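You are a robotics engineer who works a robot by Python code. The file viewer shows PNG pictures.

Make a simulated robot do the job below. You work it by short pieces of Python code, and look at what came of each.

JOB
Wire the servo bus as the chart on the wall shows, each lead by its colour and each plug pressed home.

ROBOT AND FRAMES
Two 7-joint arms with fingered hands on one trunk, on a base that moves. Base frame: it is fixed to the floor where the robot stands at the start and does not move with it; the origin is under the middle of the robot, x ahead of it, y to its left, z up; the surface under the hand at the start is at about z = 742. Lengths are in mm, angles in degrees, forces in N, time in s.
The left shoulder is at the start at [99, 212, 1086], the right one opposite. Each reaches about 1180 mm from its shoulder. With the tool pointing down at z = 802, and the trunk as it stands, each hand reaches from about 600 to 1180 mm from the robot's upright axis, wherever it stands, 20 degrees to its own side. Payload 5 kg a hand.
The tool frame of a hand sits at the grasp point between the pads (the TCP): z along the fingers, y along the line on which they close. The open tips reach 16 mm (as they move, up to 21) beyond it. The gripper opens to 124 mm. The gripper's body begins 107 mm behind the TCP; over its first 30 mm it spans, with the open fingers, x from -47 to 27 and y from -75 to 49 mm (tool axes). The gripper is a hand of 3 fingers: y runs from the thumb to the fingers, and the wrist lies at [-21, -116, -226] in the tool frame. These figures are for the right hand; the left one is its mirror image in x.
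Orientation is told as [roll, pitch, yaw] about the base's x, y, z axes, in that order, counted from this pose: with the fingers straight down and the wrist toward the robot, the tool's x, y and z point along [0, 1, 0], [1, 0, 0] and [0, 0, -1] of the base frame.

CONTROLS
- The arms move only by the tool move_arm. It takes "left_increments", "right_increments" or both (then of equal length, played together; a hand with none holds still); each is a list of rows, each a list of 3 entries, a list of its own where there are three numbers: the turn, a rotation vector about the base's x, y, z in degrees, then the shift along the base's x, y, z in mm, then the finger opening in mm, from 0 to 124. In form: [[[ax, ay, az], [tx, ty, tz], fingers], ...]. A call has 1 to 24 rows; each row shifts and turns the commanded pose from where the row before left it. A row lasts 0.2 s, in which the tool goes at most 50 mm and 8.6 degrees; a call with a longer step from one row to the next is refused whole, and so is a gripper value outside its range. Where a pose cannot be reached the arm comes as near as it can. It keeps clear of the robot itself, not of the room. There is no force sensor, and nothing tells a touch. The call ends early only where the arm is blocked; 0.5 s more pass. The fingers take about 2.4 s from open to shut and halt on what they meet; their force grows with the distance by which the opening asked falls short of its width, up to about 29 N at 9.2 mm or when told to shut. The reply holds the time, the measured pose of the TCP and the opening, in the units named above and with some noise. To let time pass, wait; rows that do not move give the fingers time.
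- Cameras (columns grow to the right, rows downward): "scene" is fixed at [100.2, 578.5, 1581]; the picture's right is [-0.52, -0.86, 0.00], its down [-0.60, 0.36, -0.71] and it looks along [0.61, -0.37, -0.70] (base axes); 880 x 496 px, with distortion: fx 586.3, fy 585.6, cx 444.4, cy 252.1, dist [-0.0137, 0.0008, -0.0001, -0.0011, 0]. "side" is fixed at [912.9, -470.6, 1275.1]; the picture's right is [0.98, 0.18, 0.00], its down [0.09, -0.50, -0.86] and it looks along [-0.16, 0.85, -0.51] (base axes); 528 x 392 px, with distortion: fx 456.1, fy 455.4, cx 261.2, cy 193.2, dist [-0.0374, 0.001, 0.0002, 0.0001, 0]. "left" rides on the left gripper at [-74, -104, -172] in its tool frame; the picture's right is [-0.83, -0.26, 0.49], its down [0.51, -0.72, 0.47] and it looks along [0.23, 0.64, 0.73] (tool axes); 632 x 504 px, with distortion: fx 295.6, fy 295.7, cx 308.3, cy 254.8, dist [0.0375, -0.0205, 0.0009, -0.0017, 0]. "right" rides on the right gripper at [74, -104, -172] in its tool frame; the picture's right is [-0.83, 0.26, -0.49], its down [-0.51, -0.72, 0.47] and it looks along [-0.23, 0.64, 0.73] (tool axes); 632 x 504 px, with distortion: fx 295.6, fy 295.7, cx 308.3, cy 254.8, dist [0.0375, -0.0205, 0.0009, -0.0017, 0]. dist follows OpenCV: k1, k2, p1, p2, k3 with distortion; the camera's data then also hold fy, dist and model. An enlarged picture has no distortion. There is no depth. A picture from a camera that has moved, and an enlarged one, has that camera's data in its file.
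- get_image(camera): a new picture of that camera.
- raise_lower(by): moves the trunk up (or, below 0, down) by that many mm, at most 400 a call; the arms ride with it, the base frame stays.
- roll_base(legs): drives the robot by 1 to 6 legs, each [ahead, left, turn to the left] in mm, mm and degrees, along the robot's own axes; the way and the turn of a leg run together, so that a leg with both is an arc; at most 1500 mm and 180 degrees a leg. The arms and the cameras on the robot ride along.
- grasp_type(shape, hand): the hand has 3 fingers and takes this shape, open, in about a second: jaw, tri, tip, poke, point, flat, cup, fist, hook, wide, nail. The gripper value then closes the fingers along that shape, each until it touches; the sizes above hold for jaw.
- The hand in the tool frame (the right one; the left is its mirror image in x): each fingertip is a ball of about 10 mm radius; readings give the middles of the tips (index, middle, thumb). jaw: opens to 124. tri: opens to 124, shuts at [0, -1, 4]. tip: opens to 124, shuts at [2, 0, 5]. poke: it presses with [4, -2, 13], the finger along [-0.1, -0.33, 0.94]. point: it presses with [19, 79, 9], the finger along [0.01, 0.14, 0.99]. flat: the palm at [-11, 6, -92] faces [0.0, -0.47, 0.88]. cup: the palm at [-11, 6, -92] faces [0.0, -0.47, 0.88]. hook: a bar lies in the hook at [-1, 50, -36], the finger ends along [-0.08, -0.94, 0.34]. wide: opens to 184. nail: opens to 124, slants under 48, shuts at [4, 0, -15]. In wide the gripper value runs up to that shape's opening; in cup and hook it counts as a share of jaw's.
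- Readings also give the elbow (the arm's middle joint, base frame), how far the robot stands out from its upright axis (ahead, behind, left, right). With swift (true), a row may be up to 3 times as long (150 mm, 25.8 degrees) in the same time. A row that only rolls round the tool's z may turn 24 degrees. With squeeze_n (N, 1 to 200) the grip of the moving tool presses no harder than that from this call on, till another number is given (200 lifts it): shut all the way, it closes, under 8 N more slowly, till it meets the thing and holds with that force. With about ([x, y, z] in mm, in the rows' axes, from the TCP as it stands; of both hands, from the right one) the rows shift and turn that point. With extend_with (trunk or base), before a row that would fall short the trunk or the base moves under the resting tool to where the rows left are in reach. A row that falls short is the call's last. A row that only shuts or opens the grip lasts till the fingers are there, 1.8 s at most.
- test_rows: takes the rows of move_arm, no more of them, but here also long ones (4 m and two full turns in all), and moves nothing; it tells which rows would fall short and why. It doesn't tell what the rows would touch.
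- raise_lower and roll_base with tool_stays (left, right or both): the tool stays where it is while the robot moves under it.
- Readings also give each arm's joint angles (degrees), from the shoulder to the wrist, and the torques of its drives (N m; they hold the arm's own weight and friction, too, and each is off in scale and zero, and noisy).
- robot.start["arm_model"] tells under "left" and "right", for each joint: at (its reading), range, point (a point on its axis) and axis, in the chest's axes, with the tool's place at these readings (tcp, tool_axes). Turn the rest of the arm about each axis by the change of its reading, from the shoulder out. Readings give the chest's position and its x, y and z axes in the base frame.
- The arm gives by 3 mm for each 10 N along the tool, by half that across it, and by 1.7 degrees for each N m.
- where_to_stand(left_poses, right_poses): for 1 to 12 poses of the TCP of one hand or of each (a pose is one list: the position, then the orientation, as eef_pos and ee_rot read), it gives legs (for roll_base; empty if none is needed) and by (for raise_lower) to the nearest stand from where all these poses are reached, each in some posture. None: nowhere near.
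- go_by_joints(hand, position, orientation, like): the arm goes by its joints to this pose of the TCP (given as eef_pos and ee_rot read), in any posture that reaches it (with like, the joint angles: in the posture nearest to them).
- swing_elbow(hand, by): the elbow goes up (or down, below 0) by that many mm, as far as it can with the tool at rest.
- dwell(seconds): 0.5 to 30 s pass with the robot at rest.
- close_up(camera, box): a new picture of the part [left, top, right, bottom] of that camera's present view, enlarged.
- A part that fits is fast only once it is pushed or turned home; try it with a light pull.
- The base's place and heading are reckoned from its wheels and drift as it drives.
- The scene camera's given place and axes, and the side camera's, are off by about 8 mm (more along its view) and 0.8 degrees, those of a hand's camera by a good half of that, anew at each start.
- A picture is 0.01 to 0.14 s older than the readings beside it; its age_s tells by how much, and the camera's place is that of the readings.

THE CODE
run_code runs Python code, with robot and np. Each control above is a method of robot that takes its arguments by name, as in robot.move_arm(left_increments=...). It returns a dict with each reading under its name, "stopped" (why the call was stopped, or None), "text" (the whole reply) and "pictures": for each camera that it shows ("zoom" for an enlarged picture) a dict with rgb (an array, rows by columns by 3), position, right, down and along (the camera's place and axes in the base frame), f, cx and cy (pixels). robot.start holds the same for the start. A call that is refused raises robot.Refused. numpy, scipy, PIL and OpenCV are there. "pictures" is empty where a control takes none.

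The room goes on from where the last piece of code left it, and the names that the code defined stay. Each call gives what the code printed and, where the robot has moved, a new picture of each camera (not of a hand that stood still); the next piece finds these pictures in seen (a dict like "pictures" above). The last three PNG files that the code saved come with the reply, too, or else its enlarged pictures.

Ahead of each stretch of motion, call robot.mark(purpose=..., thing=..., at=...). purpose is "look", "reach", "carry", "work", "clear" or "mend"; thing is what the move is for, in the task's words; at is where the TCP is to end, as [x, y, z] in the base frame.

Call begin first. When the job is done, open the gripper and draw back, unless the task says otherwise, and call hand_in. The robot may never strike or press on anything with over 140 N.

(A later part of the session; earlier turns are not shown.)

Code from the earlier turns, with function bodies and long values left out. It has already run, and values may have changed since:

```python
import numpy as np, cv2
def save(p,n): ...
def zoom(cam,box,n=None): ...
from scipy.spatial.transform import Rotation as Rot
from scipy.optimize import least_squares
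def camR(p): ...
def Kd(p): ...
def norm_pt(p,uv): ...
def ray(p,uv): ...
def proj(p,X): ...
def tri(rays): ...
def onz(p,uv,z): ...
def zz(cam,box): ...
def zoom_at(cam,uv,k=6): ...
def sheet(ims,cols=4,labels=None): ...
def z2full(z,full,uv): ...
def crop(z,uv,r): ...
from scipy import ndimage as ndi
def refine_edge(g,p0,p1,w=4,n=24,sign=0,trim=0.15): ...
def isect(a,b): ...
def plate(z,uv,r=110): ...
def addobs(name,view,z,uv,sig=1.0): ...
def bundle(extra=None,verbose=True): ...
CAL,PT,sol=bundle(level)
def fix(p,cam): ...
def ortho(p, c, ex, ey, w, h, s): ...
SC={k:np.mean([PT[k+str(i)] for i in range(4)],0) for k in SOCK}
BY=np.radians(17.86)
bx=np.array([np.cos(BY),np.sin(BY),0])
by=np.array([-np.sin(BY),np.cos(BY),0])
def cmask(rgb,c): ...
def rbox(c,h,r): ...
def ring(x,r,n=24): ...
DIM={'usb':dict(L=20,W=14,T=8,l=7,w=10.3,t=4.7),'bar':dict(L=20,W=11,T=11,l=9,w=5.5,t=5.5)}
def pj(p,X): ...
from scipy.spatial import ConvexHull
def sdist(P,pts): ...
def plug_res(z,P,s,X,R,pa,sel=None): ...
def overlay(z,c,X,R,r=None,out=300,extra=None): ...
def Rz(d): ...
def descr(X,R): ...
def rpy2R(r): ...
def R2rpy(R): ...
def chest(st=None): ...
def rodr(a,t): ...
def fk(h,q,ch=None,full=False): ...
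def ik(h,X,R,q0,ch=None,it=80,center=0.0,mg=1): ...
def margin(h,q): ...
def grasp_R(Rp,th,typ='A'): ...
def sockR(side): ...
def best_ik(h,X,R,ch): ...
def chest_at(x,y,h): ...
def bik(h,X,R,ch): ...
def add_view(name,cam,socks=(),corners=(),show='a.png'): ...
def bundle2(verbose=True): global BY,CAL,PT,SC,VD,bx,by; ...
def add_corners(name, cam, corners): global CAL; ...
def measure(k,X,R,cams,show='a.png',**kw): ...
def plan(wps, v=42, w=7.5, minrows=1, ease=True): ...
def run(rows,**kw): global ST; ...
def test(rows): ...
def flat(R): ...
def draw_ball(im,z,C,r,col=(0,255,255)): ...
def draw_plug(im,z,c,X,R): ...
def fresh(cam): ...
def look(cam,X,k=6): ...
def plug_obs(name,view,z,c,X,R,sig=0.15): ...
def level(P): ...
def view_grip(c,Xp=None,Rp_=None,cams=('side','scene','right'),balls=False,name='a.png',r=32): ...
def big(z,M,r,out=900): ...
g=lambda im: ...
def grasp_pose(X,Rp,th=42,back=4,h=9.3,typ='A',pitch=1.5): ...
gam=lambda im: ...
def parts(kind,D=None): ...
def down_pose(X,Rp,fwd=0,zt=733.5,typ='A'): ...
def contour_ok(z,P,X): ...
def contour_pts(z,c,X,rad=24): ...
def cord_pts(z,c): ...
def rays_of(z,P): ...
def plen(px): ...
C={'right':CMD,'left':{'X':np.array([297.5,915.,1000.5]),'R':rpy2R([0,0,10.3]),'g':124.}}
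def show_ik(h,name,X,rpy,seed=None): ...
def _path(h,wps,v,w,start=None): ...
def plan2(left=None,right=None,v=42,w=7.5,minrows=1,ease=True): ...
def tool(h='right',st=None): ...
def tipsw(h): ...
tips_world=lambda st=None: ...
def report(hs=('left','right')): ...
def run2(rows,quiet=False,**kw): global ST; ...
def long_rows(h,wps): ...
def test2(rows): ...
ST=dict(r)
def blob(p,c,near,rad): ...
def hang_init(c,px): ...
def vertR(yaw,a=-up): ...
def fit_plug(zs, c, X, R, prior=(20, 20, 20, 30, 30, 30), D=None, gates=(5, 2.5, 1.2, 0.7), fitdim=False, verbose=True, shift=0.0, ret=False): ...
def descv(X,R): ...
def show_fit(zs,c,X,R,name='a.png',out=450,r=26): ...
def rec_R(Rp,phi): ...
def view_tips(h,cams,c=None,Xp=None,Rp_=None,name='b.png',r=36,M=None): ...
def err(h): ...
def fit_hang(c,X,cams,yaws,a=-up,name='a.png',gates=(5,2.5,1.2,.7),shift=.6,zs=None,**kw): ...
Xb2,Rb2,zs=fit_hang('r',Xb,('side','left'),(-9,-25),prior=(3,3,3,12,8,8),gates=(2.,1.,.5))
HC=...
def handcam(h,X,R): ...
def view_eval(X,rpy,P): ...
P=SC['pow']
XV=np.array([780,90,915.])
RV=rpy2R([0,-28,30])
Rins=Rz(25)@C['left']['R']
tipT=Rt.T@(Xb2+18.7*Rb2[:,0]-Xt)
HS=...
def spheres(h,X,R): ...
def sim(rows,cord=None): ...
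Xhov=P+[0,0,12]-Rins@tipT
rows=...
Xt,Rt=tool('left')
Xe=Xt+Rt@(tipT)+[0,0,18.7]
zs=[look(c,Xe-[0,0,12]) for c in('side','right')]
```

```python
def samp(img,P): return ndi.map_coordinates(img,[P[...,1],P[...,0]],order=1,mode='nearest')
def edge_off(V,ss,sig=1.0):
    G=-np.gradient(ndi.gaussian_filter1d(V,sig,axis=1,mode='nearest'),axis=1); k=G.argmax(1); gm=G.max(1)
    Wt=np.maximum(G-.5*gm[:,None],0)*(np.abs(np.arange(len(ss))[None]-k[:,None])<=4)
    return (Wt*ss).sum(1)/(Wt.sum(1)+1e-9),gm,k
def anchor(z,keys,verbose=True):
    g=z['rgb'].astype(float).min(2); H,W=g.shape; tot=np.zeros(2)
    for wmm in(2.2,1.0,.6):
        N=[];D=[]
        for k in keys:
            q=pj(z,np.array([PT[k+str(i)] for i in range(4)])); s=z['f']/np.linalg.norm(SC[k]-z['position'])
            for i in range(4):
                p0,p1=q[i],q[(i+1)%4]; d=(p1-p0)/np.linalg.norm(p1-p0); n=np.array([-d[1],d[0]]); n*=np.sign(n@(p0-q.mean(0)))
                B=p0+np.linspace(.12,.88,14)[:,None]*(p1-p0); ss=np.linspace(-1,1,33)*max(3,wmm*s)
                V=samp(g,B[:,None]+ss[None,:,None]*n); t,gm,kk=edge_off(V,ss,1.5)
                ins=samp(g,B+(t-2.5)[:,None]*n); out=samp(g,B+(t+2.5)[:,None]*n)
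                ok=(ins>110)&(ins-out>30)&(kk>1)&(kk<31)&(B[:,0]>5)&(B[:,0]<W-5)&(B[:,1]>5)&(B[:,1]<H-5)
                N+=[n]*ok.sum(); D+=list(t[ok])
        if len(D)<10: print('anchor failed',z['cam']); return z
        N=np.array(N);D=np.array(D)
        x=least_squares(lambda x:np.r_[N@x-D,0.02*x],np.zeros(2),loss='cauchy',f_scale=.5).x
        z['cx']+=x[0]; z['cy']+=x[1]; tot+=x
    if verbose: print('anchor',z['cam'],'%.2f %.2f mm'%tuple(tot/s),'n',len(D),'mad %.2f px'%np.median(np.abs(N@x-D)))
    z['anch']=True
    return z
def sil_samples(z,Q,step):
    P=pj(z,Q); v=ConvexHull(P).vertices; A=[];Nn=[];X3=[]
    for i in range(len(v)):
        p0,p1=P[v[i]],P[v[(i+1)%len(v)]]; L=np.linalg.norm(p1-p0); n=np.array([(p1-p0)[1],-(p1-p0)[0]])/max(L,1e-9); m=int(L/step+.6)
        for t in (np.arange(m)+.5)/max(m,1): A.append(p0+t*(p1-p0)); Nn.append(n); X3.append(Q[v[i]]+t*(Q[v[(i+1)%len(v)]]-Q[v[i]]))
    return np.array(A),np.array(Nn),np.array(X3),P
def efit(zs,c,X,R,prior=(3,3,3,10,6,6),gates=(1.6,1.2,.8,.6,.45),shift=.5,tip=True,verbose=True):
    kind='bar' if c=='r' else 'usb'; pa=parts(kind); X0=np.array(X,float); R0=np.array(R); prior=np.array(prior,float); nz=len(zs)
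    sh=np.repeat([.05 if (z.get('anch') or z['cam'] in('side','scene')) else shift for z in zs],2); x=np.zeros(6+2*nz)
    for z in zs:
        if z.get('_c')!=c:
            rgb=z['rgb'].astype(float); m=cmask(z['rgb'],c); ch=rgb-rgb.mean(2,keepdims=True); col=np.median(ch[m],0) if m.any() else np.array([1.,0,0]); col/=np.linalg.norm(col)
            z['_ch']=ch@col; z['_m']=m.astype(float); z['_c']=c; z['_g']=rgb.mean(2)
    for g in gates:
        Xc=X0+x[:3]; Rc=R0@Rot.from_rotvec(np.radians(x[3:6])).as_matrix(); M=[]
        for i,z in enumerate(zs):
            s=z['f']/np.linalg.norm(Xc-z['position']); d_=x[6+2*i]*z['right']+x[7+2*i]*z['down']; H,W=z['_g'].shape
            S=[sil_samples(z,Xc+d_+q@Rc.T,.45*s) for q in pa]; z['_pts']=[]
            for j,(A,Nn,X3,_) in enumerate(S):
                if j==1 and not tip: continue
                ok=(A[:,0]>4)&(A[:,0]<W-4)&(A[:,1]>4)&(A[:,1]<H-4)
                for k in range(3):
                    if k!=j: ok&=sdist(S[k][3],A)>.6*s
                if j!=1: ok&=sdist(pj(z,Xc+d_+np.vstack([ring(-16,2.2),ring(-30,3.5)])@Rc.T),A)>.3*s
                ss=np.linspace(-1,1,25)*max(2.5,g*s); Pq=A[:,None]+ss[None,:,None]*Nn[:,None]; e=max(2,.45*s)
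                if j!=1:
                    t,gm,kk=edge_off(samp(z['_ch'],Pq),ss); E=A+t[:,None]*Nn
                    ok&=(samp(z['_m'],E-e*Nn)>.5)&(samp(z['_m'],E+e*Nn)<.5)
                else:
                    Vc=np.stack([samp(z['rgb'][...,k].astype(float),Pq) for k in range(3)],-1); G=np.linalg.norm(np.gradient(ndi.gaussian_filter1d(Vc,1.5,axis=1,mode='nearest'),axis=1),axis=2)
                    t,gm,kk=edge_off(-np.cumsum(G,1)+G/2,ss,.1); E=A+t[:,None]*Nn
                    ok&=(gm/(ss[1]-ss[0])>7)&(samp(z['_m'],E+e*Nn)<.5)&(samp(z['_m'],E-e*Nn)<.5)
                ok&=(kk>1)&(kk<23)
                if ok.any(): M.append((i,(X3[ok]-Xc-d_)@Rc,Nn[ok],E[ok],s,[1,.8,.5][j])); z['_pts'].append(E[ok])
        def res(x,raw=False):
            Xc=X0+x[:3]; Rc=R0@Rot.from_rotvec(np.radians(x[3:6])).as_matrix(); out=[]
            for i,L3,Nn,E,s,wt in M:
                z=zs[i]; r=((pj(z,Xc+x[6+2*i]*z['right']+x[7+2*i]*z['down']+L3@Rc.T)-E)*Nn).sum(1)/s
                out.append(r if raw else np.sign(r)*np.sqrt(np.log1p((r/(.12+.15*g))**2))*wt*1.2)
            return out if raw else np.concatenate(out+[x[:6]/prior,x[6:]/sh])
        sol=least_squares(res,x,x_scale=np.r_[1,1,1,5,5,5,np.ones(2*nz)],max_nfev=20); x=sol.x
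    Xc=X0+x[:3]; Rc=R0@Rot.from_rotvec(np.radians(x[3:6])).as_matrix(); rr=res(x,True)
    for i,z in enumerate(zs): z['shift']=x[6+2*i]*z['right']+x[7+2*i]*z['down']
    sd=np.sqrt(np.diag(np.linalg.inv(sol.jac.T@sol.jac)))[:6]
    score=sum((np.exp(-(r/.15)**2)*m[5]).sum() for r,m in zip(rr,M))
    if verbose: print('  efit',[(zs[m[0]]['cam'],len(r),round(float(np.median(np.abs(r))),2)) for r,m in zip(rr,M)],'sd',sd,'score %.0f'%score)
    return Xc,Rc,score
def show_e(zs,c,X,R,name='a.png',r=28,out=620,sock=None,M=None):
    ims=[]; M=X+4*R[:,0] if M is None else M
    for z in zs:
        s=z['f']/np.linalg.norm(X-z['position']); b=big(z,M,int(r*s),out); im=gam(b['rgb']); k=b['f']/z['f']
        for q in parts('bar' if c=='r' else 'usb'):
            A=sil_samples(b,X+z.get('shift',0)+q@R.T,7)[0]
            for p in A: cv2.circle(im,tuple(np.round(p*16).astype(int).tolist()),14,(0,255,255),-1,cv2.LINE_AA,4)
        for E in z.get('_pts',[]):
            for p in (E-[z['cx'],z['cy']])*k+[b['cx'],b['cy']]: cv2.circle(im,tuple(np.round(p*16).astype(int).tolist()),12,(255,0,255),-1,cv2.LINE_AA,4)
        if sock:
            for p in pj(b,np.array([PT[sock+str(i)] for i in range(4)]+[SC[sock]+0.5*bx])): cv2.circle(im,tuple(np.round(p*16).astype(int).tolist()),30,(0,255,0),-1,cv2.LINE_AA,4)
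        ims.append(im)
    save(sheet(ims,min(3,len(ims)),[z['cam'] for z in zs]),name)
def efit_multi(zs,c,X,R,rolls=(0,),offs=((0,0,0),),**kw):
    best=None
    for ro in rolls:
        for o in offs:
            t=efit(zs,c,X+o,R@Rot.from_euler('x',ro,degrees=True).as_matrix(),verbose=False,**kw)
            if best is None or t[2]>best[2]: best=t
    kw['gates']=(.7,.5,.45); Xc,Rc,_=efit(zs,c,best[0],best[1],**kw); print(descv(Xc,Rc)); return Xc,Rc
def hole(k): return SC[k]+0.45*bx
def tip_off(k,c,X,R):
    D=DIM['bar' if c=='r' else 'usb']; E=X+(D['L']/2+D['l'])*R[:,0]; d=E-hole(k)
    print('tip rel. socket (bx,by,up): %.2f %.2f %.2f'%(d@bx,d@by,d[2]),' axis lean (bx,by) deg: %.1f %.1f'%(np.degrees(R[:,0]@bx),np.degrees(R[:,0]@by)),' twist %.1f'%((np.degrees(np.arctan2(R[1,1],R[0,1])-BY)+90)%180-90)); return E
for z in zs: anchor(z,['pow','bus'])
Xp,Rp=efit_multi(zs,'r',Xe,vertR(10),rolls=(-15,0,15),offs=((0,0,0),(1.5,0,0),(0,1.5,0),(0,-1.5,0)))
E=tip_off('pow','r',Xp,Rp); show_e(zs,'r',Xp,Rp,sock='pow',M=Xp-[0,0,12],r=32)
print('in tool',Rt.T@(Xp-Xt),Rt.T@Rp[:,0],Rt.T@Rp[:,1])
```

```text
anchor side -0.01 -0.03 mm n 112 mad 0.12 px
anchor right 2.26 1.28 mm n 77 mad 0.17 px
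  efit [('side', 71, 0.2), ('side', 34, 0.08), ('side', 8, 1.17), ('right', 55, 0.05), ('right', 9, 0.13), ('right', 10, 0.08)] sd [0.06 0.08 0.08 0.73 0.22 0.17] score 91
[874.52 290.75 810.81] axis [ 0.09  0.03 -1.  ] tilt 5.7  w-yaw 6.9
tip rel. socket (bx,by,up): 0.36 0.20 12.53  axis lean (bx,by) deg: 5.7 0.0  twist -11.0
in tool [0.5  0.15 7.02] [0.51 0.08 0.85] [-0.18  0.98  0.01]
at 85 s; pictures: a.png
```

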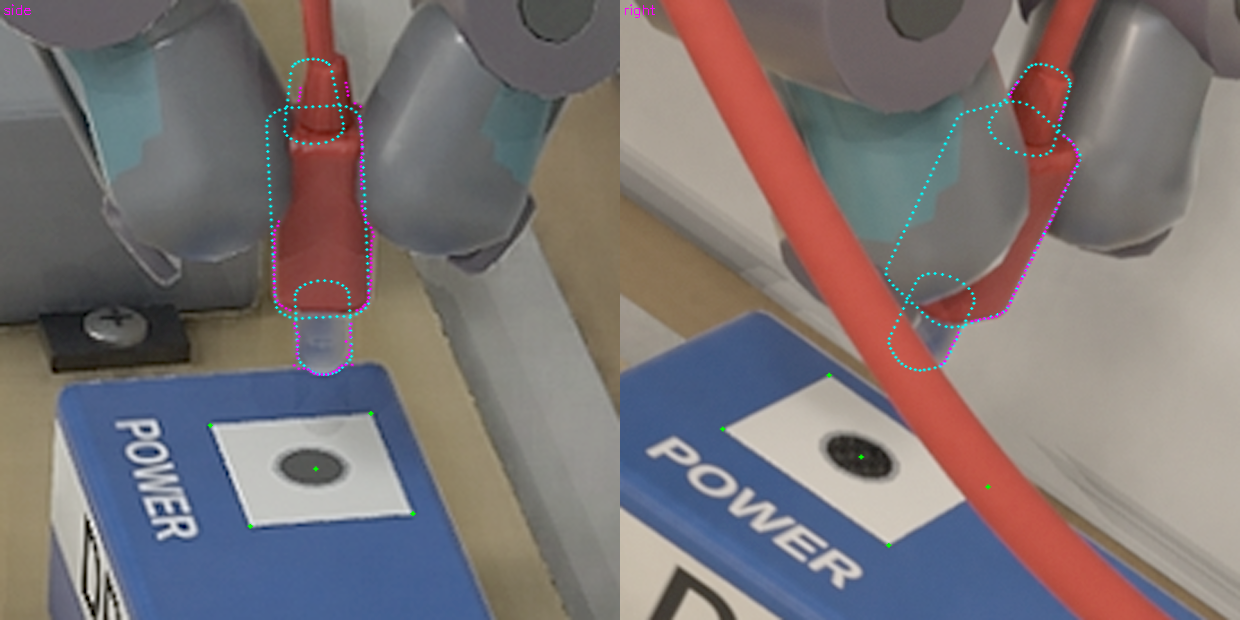

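```python
def finger_balls(h):
    X,R=tool(h); T=np.array(ST[h+'_fingertips']); out=[]
    nail=ST[h+'_shape']=='nail'
    for t,r,d in((T[0],9.6,[0,.94,-.33] if nail else [0,.5,-.87]),(T[2],11,[0,-.81,-.58] if nail else [0,-.3,-.95])):
        for s_ in(0,6,12,20): out.append((X+R@(t+s_*np.array(d)),r+(2 if s_>15 else 0)))
    return out
_efit_src=True
def occl(z,A,Xc):
    ok=np.ones(len(A),bool)
    if not z.get('fb'): return ok
    v=np.c_[(A-[z['cx'],z['cy']])/z['f'],np.ones(len(A))]@np.array([z['right'],z['down'],z['along']]); v/=np.linalg.norm(v,axis=1)[:,None]
    Dp=np.linalg.norm(Xc-z['position'])
    for Cc,r in z['fb']:
        d=Cc-z['position']
        if np.linalg.norm(d)<Dp+4: ok&=np.linalg.norm(np.cross(v,d),axis=1)>r+.8
    return ok
_sil=sil_samples
def efit(zs,c,X,R,prior=(3,3,3,10,6,6),gates=(1.6,1.2,.8,.6,.45),shift=.5,tip=True,verbose=True):
    kind='bar' if c=='r' else 'usb'; pa=parts(kind); X0=np.array(X,float); R0=np.array(R); prior=np.array(prior,float); nz=len(zs)
    sh=np.repeat([.05 if (z.get('anch') or z['cam'] in('side','scene')) else shift for z in zs],2); x=np.zeros(6+2*nz)
    for z in zs:
        if z.get('_c')!=c:
            rgb=z['rgb'].astype(float); m=cmask(z['rgb'],c); ch=rgb-rgb.mean(2,keepdims=True); col=np.median(ch[m],0) if m.any() else np.array([1.,0,0]); col/=np.linalg.norm(col)
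            z['_ch']=ch@col; z['_m']=m.astype(float); z['_c']=c; z['_g']=rgb.mean(2); z['_f']=[np.ascontiguousarray(rgb[...,k]) for k in range(3)]
    for g in gates:
        Xc=X0+x[:3]; Rc=R0@Rot.from_rotvec(np.radians(x[3:6])).as_matrix(); M=[]
        for i,z in enumerate(zs):
            s=z['f']/np.linalg.norm(Xc-z['position']); d_=x[6+2*i]*z['right']+x[7+2*i]*z['down']; H,W=z['_g'].shape
            S=[sil_samples(z,Xc+d_+q@Rc.T,.45*s) for q in pa]; z['_pts']=[]
            for j,(A,Nn,X3,_) in enumerate(S):
                if j==1 and not tip: continue
                ok=(A[:,0]>4)&(A[:,0]<W-4)&(A[:,1]>4)&(A[:,1]<H-4)&occl(z,A,Xc+[0,13,-14][j]*Rc[:,0])
                for k in range(3):
                    if k!=j: ok&=sdist(S[k][3],A)>.6*s
                if j!=1: ok&=sdist(pj(z,Xc+d_+np.vstack([ring(-16.5,1.8),ring(-30,3.5)])@Rc.T),A)>.3*s
                ss=np.linspace(-1,1,25)*max(2.5,g*s); Pq=A[:,None]+ss[None,:,None]*Nn[:,None]; e=max(2,.45*s)
                if j!=1:
                    t,gm,kk=edge_off(samp(z['_ch'],Pq),ss); E=A+t[:,None]*Nn
                    ok&=(samp(z['_m'],E-e*Nn)>.5)&(samp(z['_m'],E+e*Nn)<.5)
                else:
                    Vc=np.stack([samp(z['_f'][k],Pq) for k in range(3)],-1); G=np.linalg.norm(np.gradient(ndi.gaussian_filter1d(Vc,1.5,axis=1,mode='nearest'),axis=1),axis=2)
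                    t,gm,kk=edge_off(-np.cumsum(G,1)+G/2,ss,.1); E=A+t[:,None]*Nn
                    ok&=(gm/(ss[1]-ss[0])>7)&(samp(z['_m'],E+e*Nn)<.5)&(samp(z['_m'],E-e*Nn)<.5)
                ok&=(kk>1)&(kk<23)
                if ok.any(): M.append((i,(X3[ok]-Xc-d_)@Rc,Nn[ok],E[ok],s,[1,.8,1][j])); z['_pts'].append(E[ok])
        def res(x,raw=False):
            Xc=X0+x[:3]; Rc=R0@Rot.from_rotvec(np.radians(x[3:6])).as_matrix(); out=[]
            for i,L3,Nn,E,s,wt in M:
                z=zs[i]; r=((pj(z,Xc+x[6+2*i]*z['right']+x[7+2*i]*z['down']+L3@Rc.T)-E)*Nn).sum(1)/s
                out.append(r if raw else np.sign(r)*np.sqrt(np.log1p((r/(.1+.3*g))**2))*wt*1.2)
            return out if raw else np.concatenate(out+[x[:6]/prior,x[6:]/sh])
        sol=least_squares(res,x,x_scale=np.r_[1,1,1,5,5,5,np.ones(2*nz)],max_nfev=20); x=sol.x
    Xc=X0+x[:3]; Rc=R0@Rot.from_rotvec(np.radians(x[3:6])).as_matrix(); rr=res(x,True)
    for i,z in enumerate(zs): z['shift']=x[6+2*i]*z['right']+x[7+2*i]*z['down']
    sd=np.sqrt(np.diag(np.linalg.inv(sol.jac.T@sol.jac)))[:6]
    score=sum((np.exp(-(r/.18)**2)*m[5]).sum() for r,m in zip(rr,M))
    if verbose: print('  efit',[(zs[m[0]]['cam'],len(r),round(float(np.median(r)),2),round(float(np.median(np.abs(r))),2)) for r,m in zip(rr,M)],'sd',sd,'score %.0f'%score)
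    return Xc,Rc,score
for z in zs: z['fb']=finger_balls('left'); z['_c']=None
Xp,Rp=efit_multi(zs,'r',Xe,vertR(10),rolls=(-15,0,15),offs=((0,0,0),(1.5,0,0),(0,1.5,0),(0,-1.5,0)))
E=tip_off('pow','r',Xp,Rp); show_e(zs,'r',Xp,Rp,sock='pow',M=Xp-[0,0,12],r=32)
print('in tool',Rt.T@(Xp-Xt),Rt.T@Rp[:,0],Rt.T@Rp[:,1])
```

```text
efit [('side', 26, 0.07, 0.07), ('side', 34, 0.11, 0.16), ('side', 14, -0.01, 0.05), ('right', 55, -0.01, 0.05), ('right', 10, -0.03, 0.04), ('right', 16, 0.13, 0.13)] sd [0.06 0.08 0.09 1.08 0.2  0.14] score 99
[875.1  291.39 810.63] axis [ 0.04 -0.01 -1.  ] tilt 2.6  w-yaw -1.6
tip rel. socket (bx,by,up): -0.00 0.23 12.28  axis lean (bx,by) deg: 2.3 -1.2  twist -19.6
in tool [0.99 0.89 6.95] [0.49 0.02 0.87] [-0.28  0.95  0.13]
at 85 s; pictures: a.png
```

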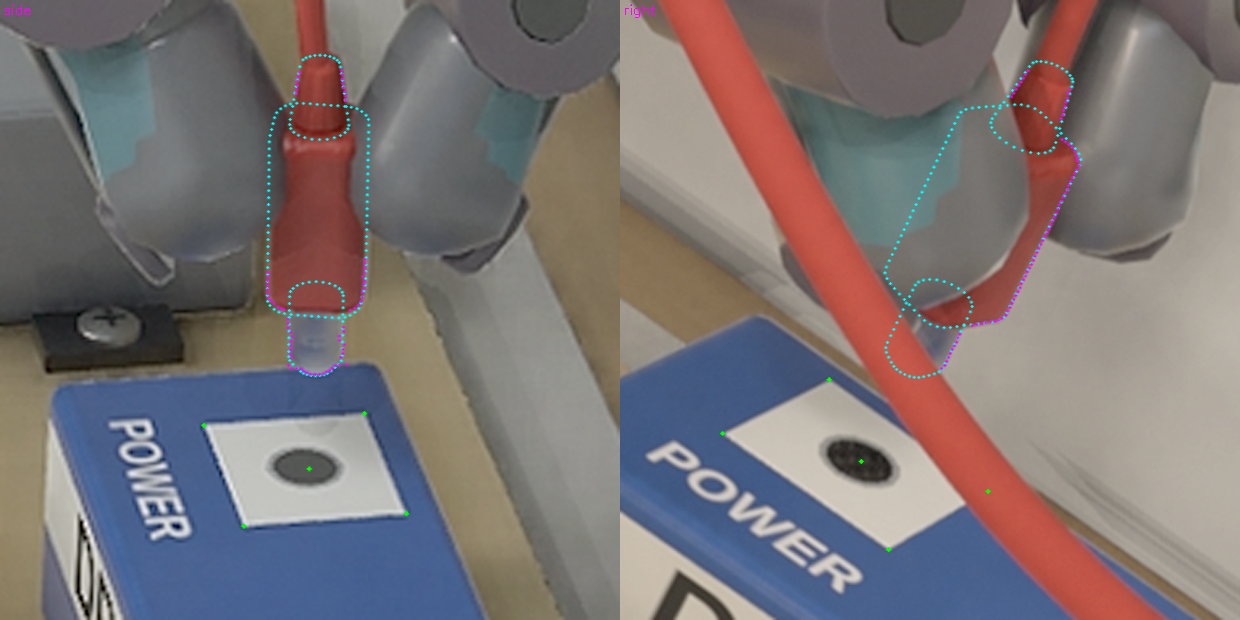

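```python
G={}
def align_move(k,c,Xp,Rp,dz,twist=True,h='left',extra=(0,0)):
    D=DIM['bar' if c=='r' else 'usb']; ln=D['L']/2+D['l']; E=Xp+ln*Rp[:,0]
    yaw=np.degrees(np.arctan2(Rp[1,1],Rp[0,1])); per=90 if c=='r' else 180
    d=(np.degrees(BY)-yaw+per/2)%per-per/2
    Rd=vertR(yaw+(d if twist else 0)); dR=Rd@Rp.T; Ed=hole(k)+[0,0,dz]+extra[0]*bx+extra[1]*by
    Xt,Rt=tool(h); Xn=Ed+dR@(Xt-E)
    G['exp']=(Ed-ln*Rd[:,0],Rd)
    return C[h]['X']+(Xn-Xt),dR@C[h]['R']
def check(k,c,X,R,cams=('side','right'),keys=None,name='a.png',**kw):
    zs=[look(cam,(X+hole(k))/2) for cam in cams]
    for z in zs: anchor(z,keys or [k]); z['fb']=finger_balls('left')
    kw.setdefault('offs',((0,0,0),(1,0,0),(-1,0,0),(0,1,0),(0,-1,0)))
    Xp,Rp=efit_multi(zs,c,X,R,**kw); tip_off(k,c,Xp,Rp); show_e(zs,c,Xp,Rp,sock=k,M=(Xp+hole(k))/2+[0,0,2],r=28,name=name)
    Xt,Rt=tool('left'); print('in tool',Rt.T@(Xp-Xt),Rt.T@Rp[:,0],Rt.T@Rp[:,1]); G['zs']=zs
    return Xp,Rp
Xn,Rn=align_move('pow','r',Xp,Rp,2.0)
robot.mark(purpose='carry',thing='red plug to DRIVER POWER',at=Xn.tolist())
r=run2(plan2(left=[(Xn,Rn,0)],v=4,w=6))
Xp,Rp=check('pow','r',*G['exp'],keys=['pow','bus'])
```

```text
left t 87.1 tcp [873.3 294.2 807.3] rpy [-29.6, 1.5, 35.5] err [-1.1   0.67 -0.56] [-0.12  0.04 -0.18] w 6.0 tips [[-3.9, 12.4, 4.6], [1.3, -11.6, 2.9]]
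   q [105.7, 15.2, -65.6, 72.8, 34.3, -67.6, 89.8] tau [49.04, 0.32, 13.58, 6.25, -0.75, 0.95, -0.12] elbow [354.0, 593.5, 929.2]
   chest [-44.4, 211.1, 1093.1] stopped None
anchor side 0.01 0.03 mm n 98 mad 0.12 px
anchor right 1.09 0.12 mm n 66 mad 0.31 px
  efit [('side', 25, 0.02, 0.12), ('side', 33, 0.05, 0.09), ('side', 13, 0.05, 0.06), ('right', 12, -0.03, 0.11), ('right', 8, 0.04, 0.04)] sd [0.06 0.12 0.1  1.84 0.43 0.2 ] score 61
[875.56 291.59 800.58] axis [ 0.    0.01 -1.  ] tilt 0.5  w-yaw 19.1
tip rel. socket (bx,by,up): -0.16 0.81 2.21  axis lean (bx,by) deg: 0.3 0.4  twist 1.1
in tool [0.33 0.5  7.53] [0.5  0.03 0.87] [-0.26  0.96  0.11]
at 87 s; pictures: scene, left, side, a.png
```

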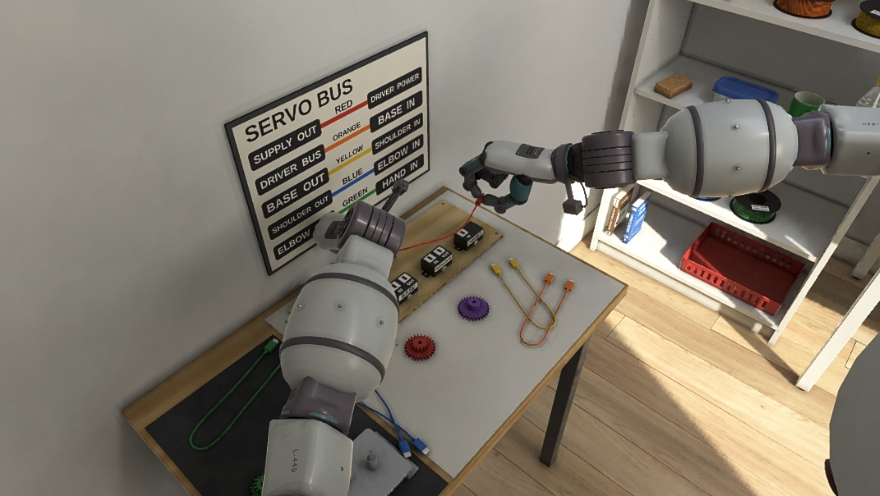

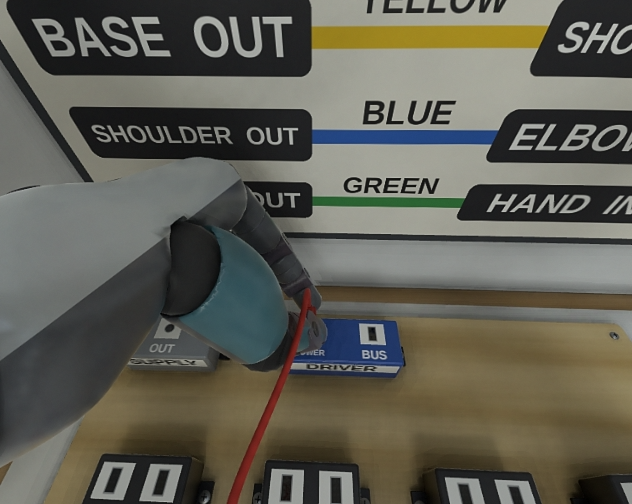

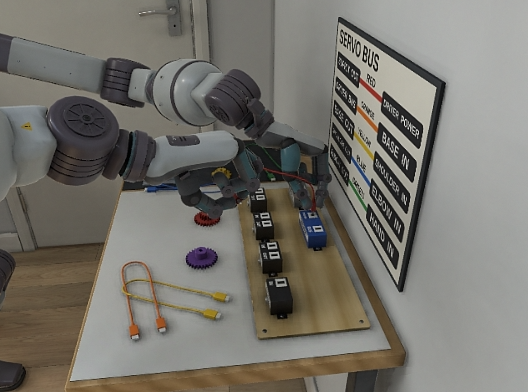

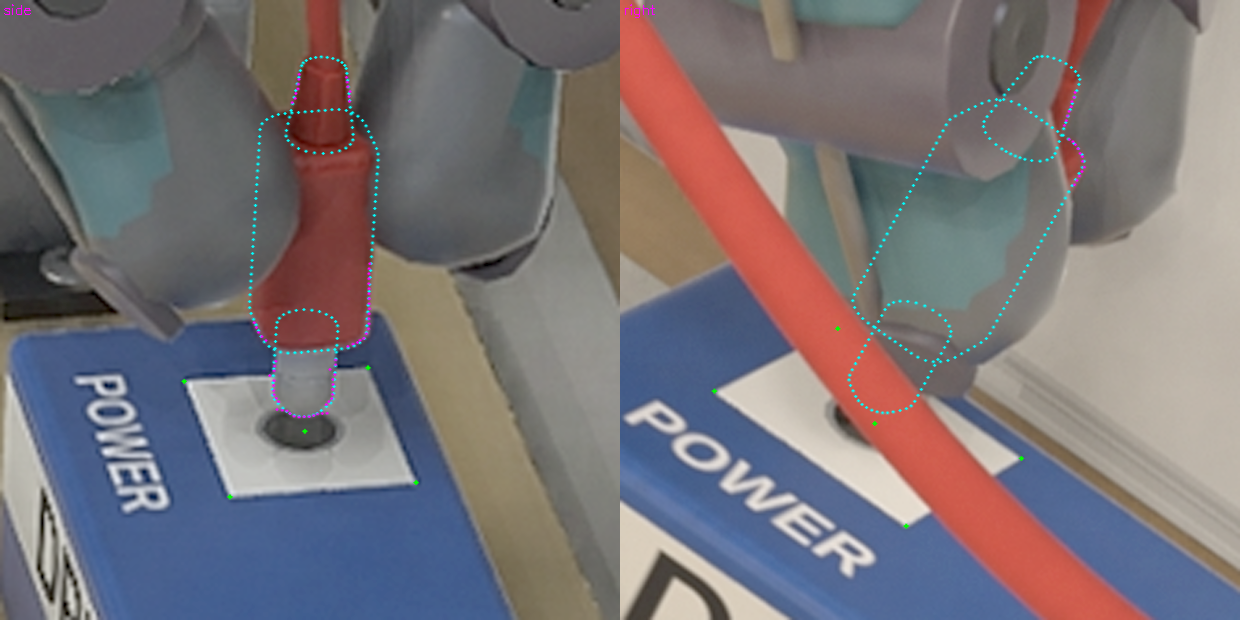

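```python
def push(dz,lat=(0,0),step=2.5,g=0,h='left',**kw):
    n=max(1,int(np.ceil(abs(dz)/step))); rows=[]
    if np.hypot(*lat)>0: rows.append([[0,0,0],(lat[0]*bx+lat[1]*by).tolist(),g])
    rows+=[[[0,0,0],[0,0,dz/n],g]]*n
    return run2({h:rows},**kw)
robot.mark(purpose='work',thing='red plug into DRIVER POWER',at=(C['left']['X']+[0,0,-12]).tolist())
r=push(-6,(0.15,-0.8))
Xp,Rp=check('pow','r',Xp+[0,0,-6]-0.8*by,Rp,keys=['pow','bus'],offs=((0,0,0),(0,0,2),(0,0,3.5)))
```

```text
left t 88.1 tcp [873.5 292.8 803.7] rpy [-29.7, 1.4, 35.5] err [-1.29 -0.01  1.84] [-0.15 -0.1  -0.17] w 6.1 tips [[-3.9, 12.4, 4.6], [1.3, -11.6, 2.9]]
   q [105.3, 15.1, -65.6, 72.6, 34.0, -67.3, 89.8] tau [45.38, 0.63, 11.93, 6.52, -0.38, 0.74, -0.19] elbow [356.5, 589.3, 927.1]
   chest [-44.7, 211.3, 1093.2] stopped None
anchor side -0.00 0.05 mm n 86 mad 0.11 px
anchor right 1.03 0.06 mm n 58 mad 0.29 px
  efit [('side', 25, -0.08, 0.09), ('side', 30, 0.1, 0.17), ('side', 11, 0.07, 0.07), ('right', 12, -0.1, 0.1), ('right', 1, -0.34, 0.34), ('right', 8, 0.09, 0.09)] sd [0.06 0.12 0.1  1.89 0.43 0.22] score 50
[875.6  291.35 796.14] axis [-0.    0.06 -1.  ] tilt 3.3  w-yaw 19.4
tip rel. socket (bx,by,up): 0.04 1.47 -2.20  axis lean (bx,by) deg: 1.0 3.2  twist 1.5
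in tool [1.65 1.05 7.74] [0.54 0.06 0.84] [-0.26  0.96  0.1 ]
at 88 s; pictures: scene, left, side, a.png
```

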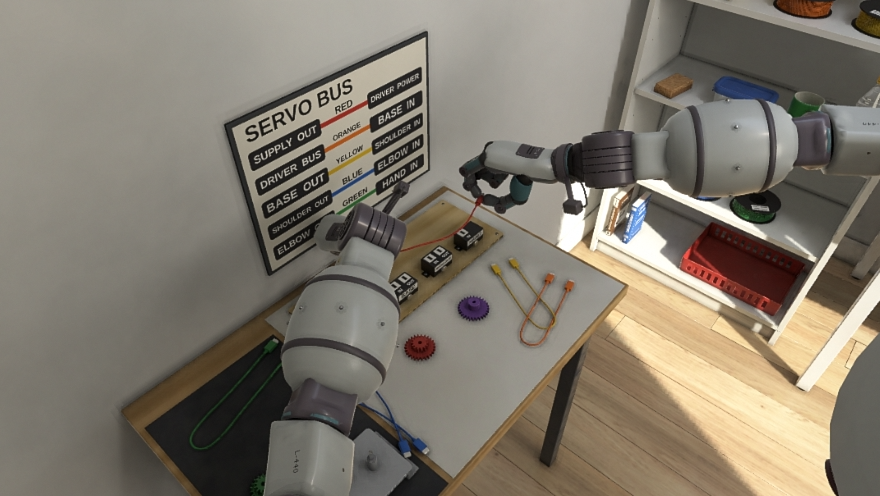

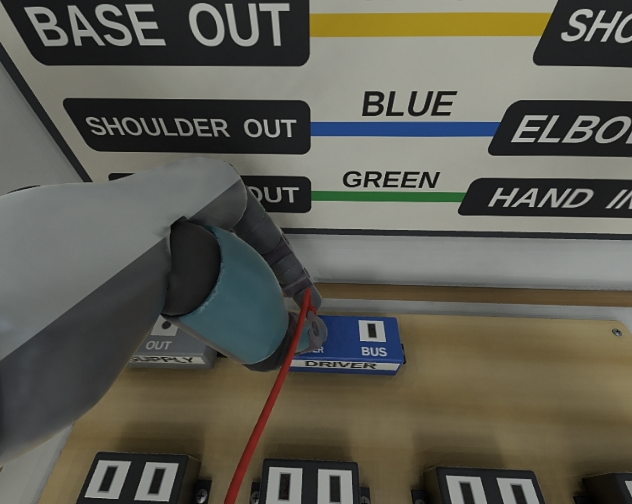

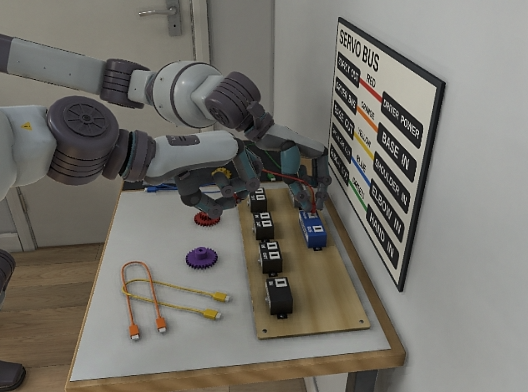

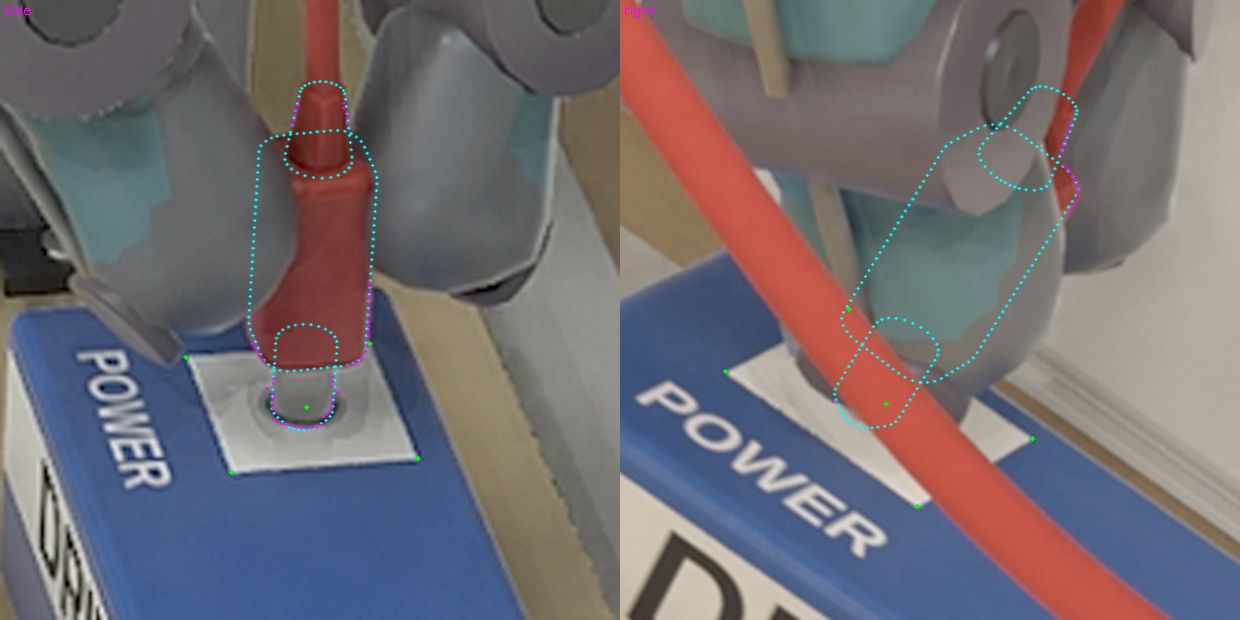

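```python
r=push(-4,step=2)
Xp,Rp=check('pow','r',Xp+[0,0,-2],vertR(19),keys=['pow','bus'],offs=((0,0,0),(0,0,2),(0,0,-2),(0,0,-4)),tip=False)
```

```text
left t 88.8 tcp [874.2 291.9 802.6] rpy [-29.6, 1.4, 35.4] err [-0.59 -0.91  4.74] [-0.07 -0.04 -0.28] w 6.2 tips [[-3.9, 12.4, 4.6], [1.3, -11.6, 2.9]]
   q [105.2, 15.0, -65.6, 72.3, 33.9, -67.1, 89.8] tau [43.91, 0.82, 11.72, 5.7, -0.33, 0.43, -0.13] elbow [353.7, 592.1, 925.3]
   chest [-45.0, 212.6, 1093.1] stopped None
anchor side 0.01 0.06 mm n 83 mad 0.11 px
anchor right 2.13 0.69 mm n 55 mad 0.22 px
  efit [('side', 26, -0.02, 0.08), ('side', 11, 0.0, 0.04), ('right', 12, -0.05, 0.09), ('right', 8, 0.05, 0.05)] sd [0.09 0.18 0.1  2.79 0.62 0.36] score 46
[876.22 290.92 794.96] axis [-0.02  0.05 -1.  ] tilt 3.2  w-yaw 17.4
tip rel. socket (bx,by,up): 0.06 0.88 -3.38  axis lean (bx,by) deg: -0.4 3.2  twist -0.6
in tool [2.05 1.27 7.59] [0.54 0.03 0.84] [-0.28  0.95  0.14]
at 89 s; pictures: scene, side, a.png
```

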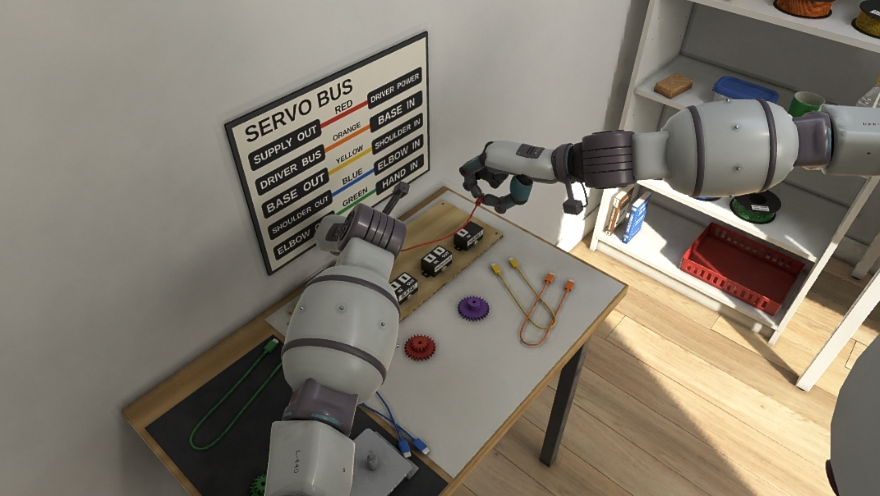

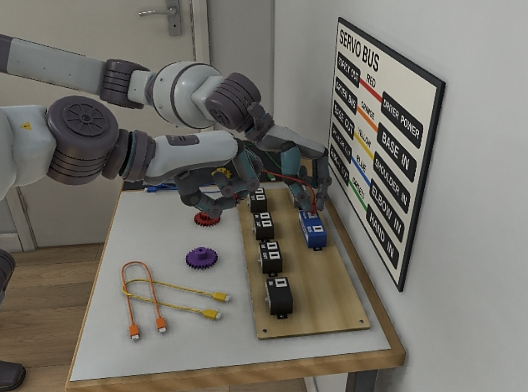

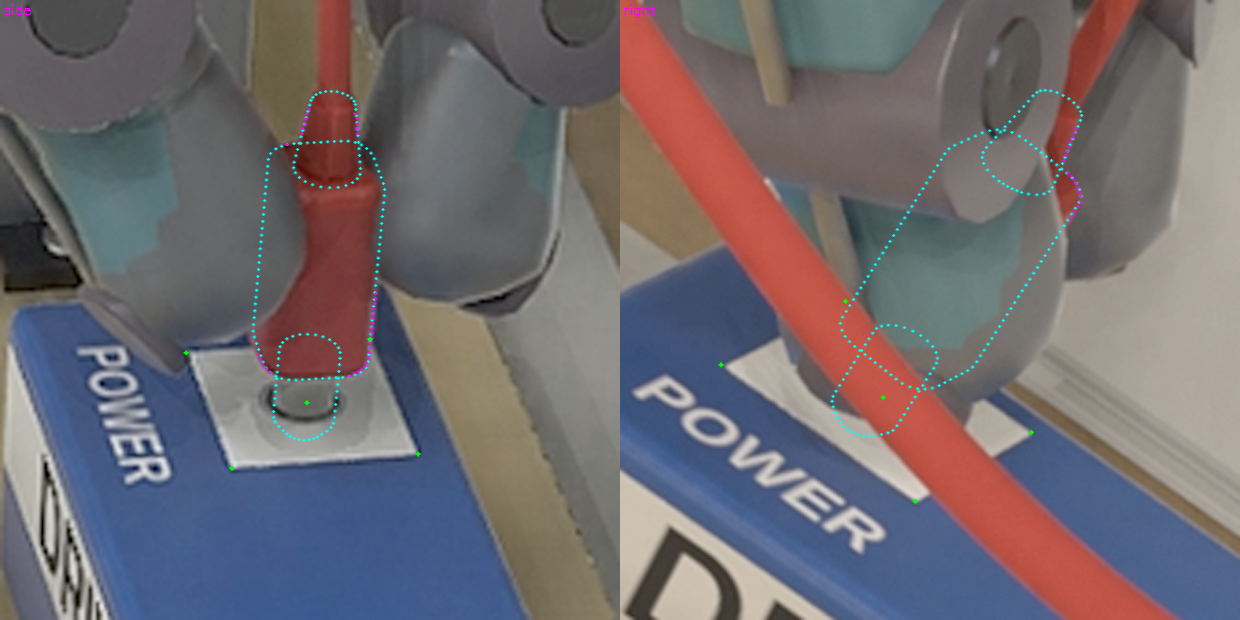

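```python
r=push(-4,(-0.2,1.0),step=2)
Xp,Rp=check('pow','r',Xp+[0,0,-2],vertR(19),keys=['pow','bus'],offs=((0,0,0),(0,0,2),(0,0,-2),(0,0,-4)),tip=False)
```

```text
left t 89.6 tcp [873.7 293.3 799.8] rpy [-29.8, 1.2, 35.4] err [-0.59 -0.4   5.94] [-0.11 -0.32 -0.27] w 6.4 tips [[-3.9, 12.4, 4.6], [1.3, -11.6, 2.9]]
   q [104.9, 15.2, -65.5, 72.6, 33.6, -66.8, 89.9] tau [40.57, 1.89, 9.16, 5.68, -0.03, -0.26, -0.42] elbow [356.7, 593.2, 923.4]
   chest [-45.3, 212.6, 1093.2] stopped None
anchor side 0.01 0.09 mm n 78 mad 0.14 px
anchor right 2.05 0.70 mm n 47 mad 0.21 px
  efit [('side', 24, -0.06, 0.14), ('side', 11, 0.01, 0.04), ('right', 14, -0.07, 0.09), ('right', 8, 0.04, 0.04)] sd [0.09 0.17 0.11 3.45 0.66 0.37] score 42
[875.52 291.62 793.23] axis [ 0.03  0.04 -1.  ] tilt 2.7  w-yaw 12.4
tip rel. socket (bx,by,up): 0.42 1.24 -5.12  axis lean (bx,by) deg: 2.1 1.6  twist -5.6
in tool [1.16 0.64 6.89] [0.51 0.06 0.86] [-0.37  0.92  0.15]
at 90 s; pictures: scene, side, a.png
```

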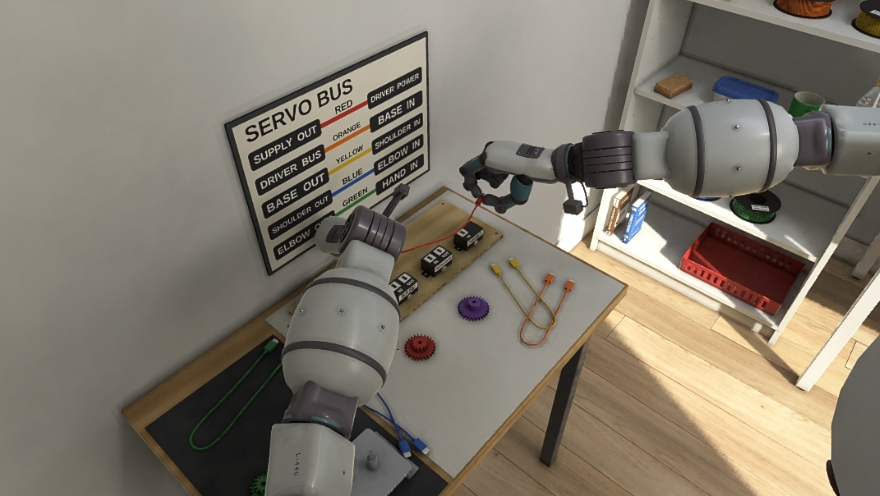

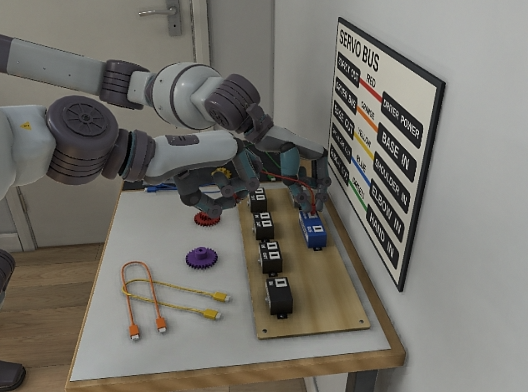

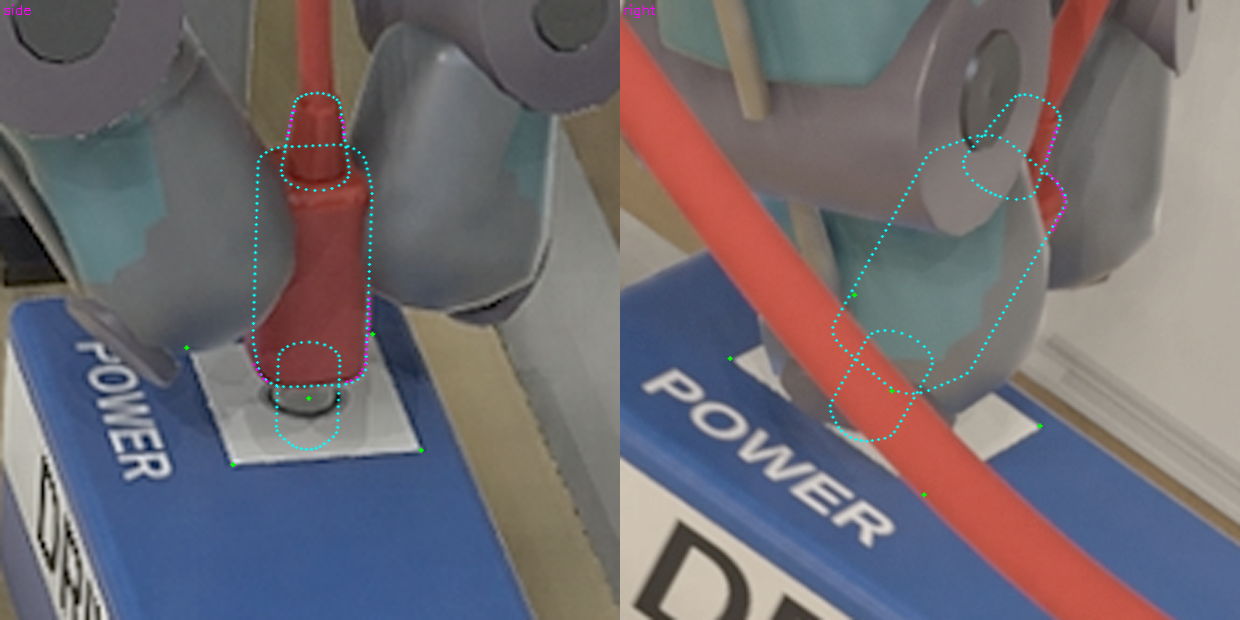

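```python
r=push(-5,step=2.5,squeeze_n=22)
Xp,Rp=check('pow','r',Xp+[0,0,-2],vertR(12),keys=['pow','bus'],offs=((0,0,0),(0,0,1.5),(0,0,-1.5)),tip=False)
```

```text
left t 90.5 tcp [873.  291.2 796. ] rpy [-29.7, 1.4, 35.3] err [-1.29 -2.5   7.14] [-0.15 -0.1  -0.37] w 3.6 tips [[-9.6, 4.9, 4.0], [8.4, -7.7, 1.0]]
   q [104.6, 15.1, -65.5, 72.5, 33.6, -66.7, 89.8] tau [39.87, 6.71, 8.95, 1.11, -1.27, -0.33, -0.32] elbow [354.6, 590.8, 920.9]
   chest [-44.5, 211.1, 1093.0] stopped None
anchor side 0.10 -0.06 mm n 77 mad 0.13 px
anchor right -0.91 -0.19 mm n 47 mad 0.15 px
  efit [('side', 14, -0.02, 0.06), ('side', 7, 0.0, 0.03), ('right', 16, 0.01, 0.12), ('right', 7, 0.12, 0.26)] sd [0.08 0.12 0.15 3.82 0.5  0.41] score 28
[874.48 291.88 790.41] axis [ 0.05 -0.02 -1.  ] tilt 3.0  w-yaw 9.1
tip rel. socket (bx,by,up): -0.45 0.61 -7.93  axis lean (bx,by) deg: 2.2 -2.1  twist -8.9
in tool [2.49 1.74 4.97] [0.45 0.05 0.89] [-0.42  0.89  0.16]
at 91 s; pictures: scene, left, side, a.png
```

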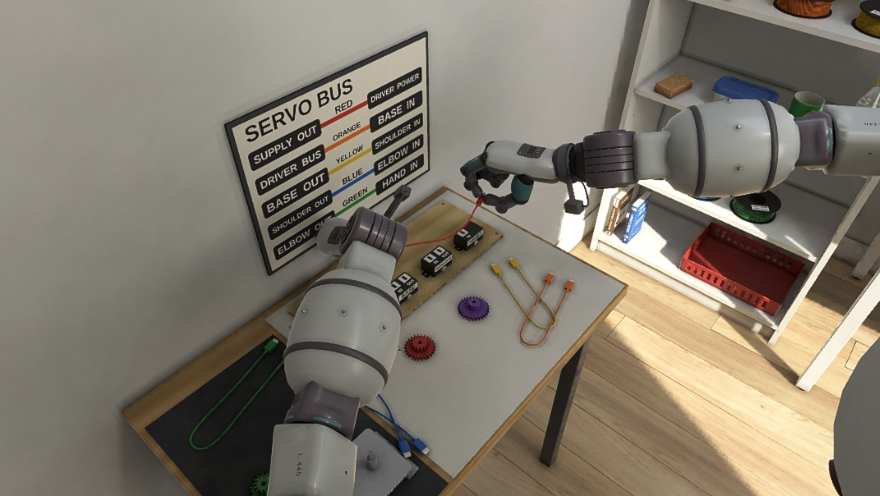

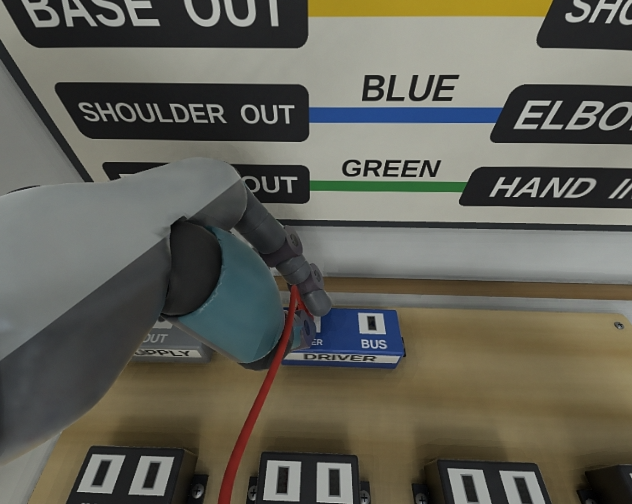

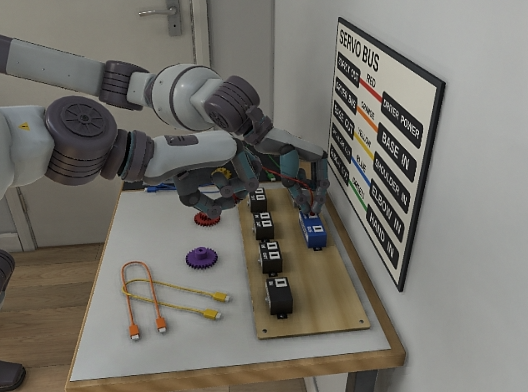

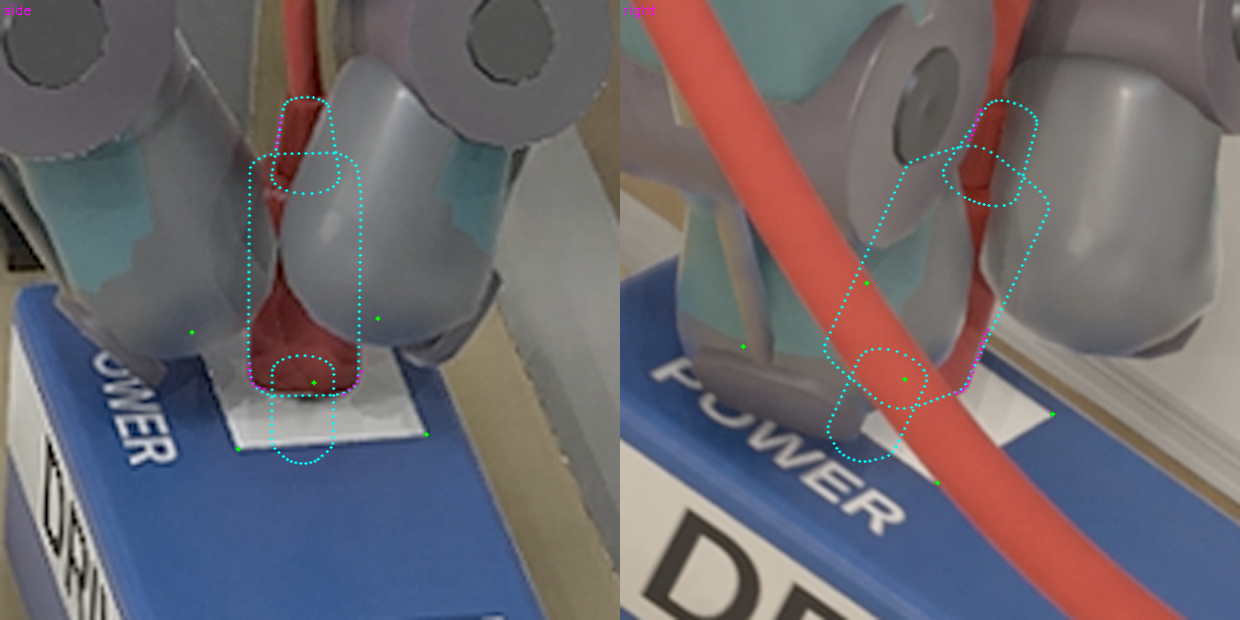

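```python
robot.mark(purpose='work',thing='red plug in DRIVER POWER',at=(C['left']['X']+[0,0,12]).tolist())
r=run2({'left':[[[0,0,0],[0,0,6],0],[[0,0,0],[0,0,0],22],[[0,0,0],[0,0,6],22]]},squeeze_n=12)
Xp,Rp=check('pow','r',hole('pow')+[0,0,10.8],vertR(10),keys=['pow','bus'],offs=((0,0,0),(0,0,1.5),(0,0,3)),rolls=(-25,0,25),tip=False)
```

```text
left t 92.1 tcp [874.3 294.6 800.9] rpy [-29.6, 1.5, 35.4] err [0.01 0.9  0.04] [-0.12  0.04 -0.28] w 21.8 tips [[-2.4, 21.0, 5.5], [0.6, -21.1, 4.2]]
   q [104.9, 15.0, -65.1, 72.5, 33.7, -67.2, 89.5] tau [47.72, 0.37, 13.17, 6.69, -0.74, 0.93, -0.1] elbow [353.1, 593.5, 924.5]
   chest [-44.3, 209.8, 1093.7] stopped None
anchor side 0.01 0.05 mm n 77 mad 0.11 px
anchor right 2.46 0.31 mm n 43 mad 0.13 px
  efit [('side', 89, -0.01, 0.06), ('side', 12, 0.04, 0.12), ('right', 12, 0.01, 0.04)] sd [0.05 0.15 0.09 0.93 0.91 0.21] score 81
[874.74 291.87 790.63] axis [ 0.05 -0.   -1.  ] tilt 2.8  w-yaw -3.0
tip rel. socket (bx,by,up): -0.10 0.84 -7.72  axis lean (bx,by) deg: 2.6 -1.1  twist -21.0
in tool [ 2.93 -0.96 10.19] [0.47 0.06 0.88] [-0.57  0.78  0.25]
at 92 s; pictures: scene, left, side, a.png
```

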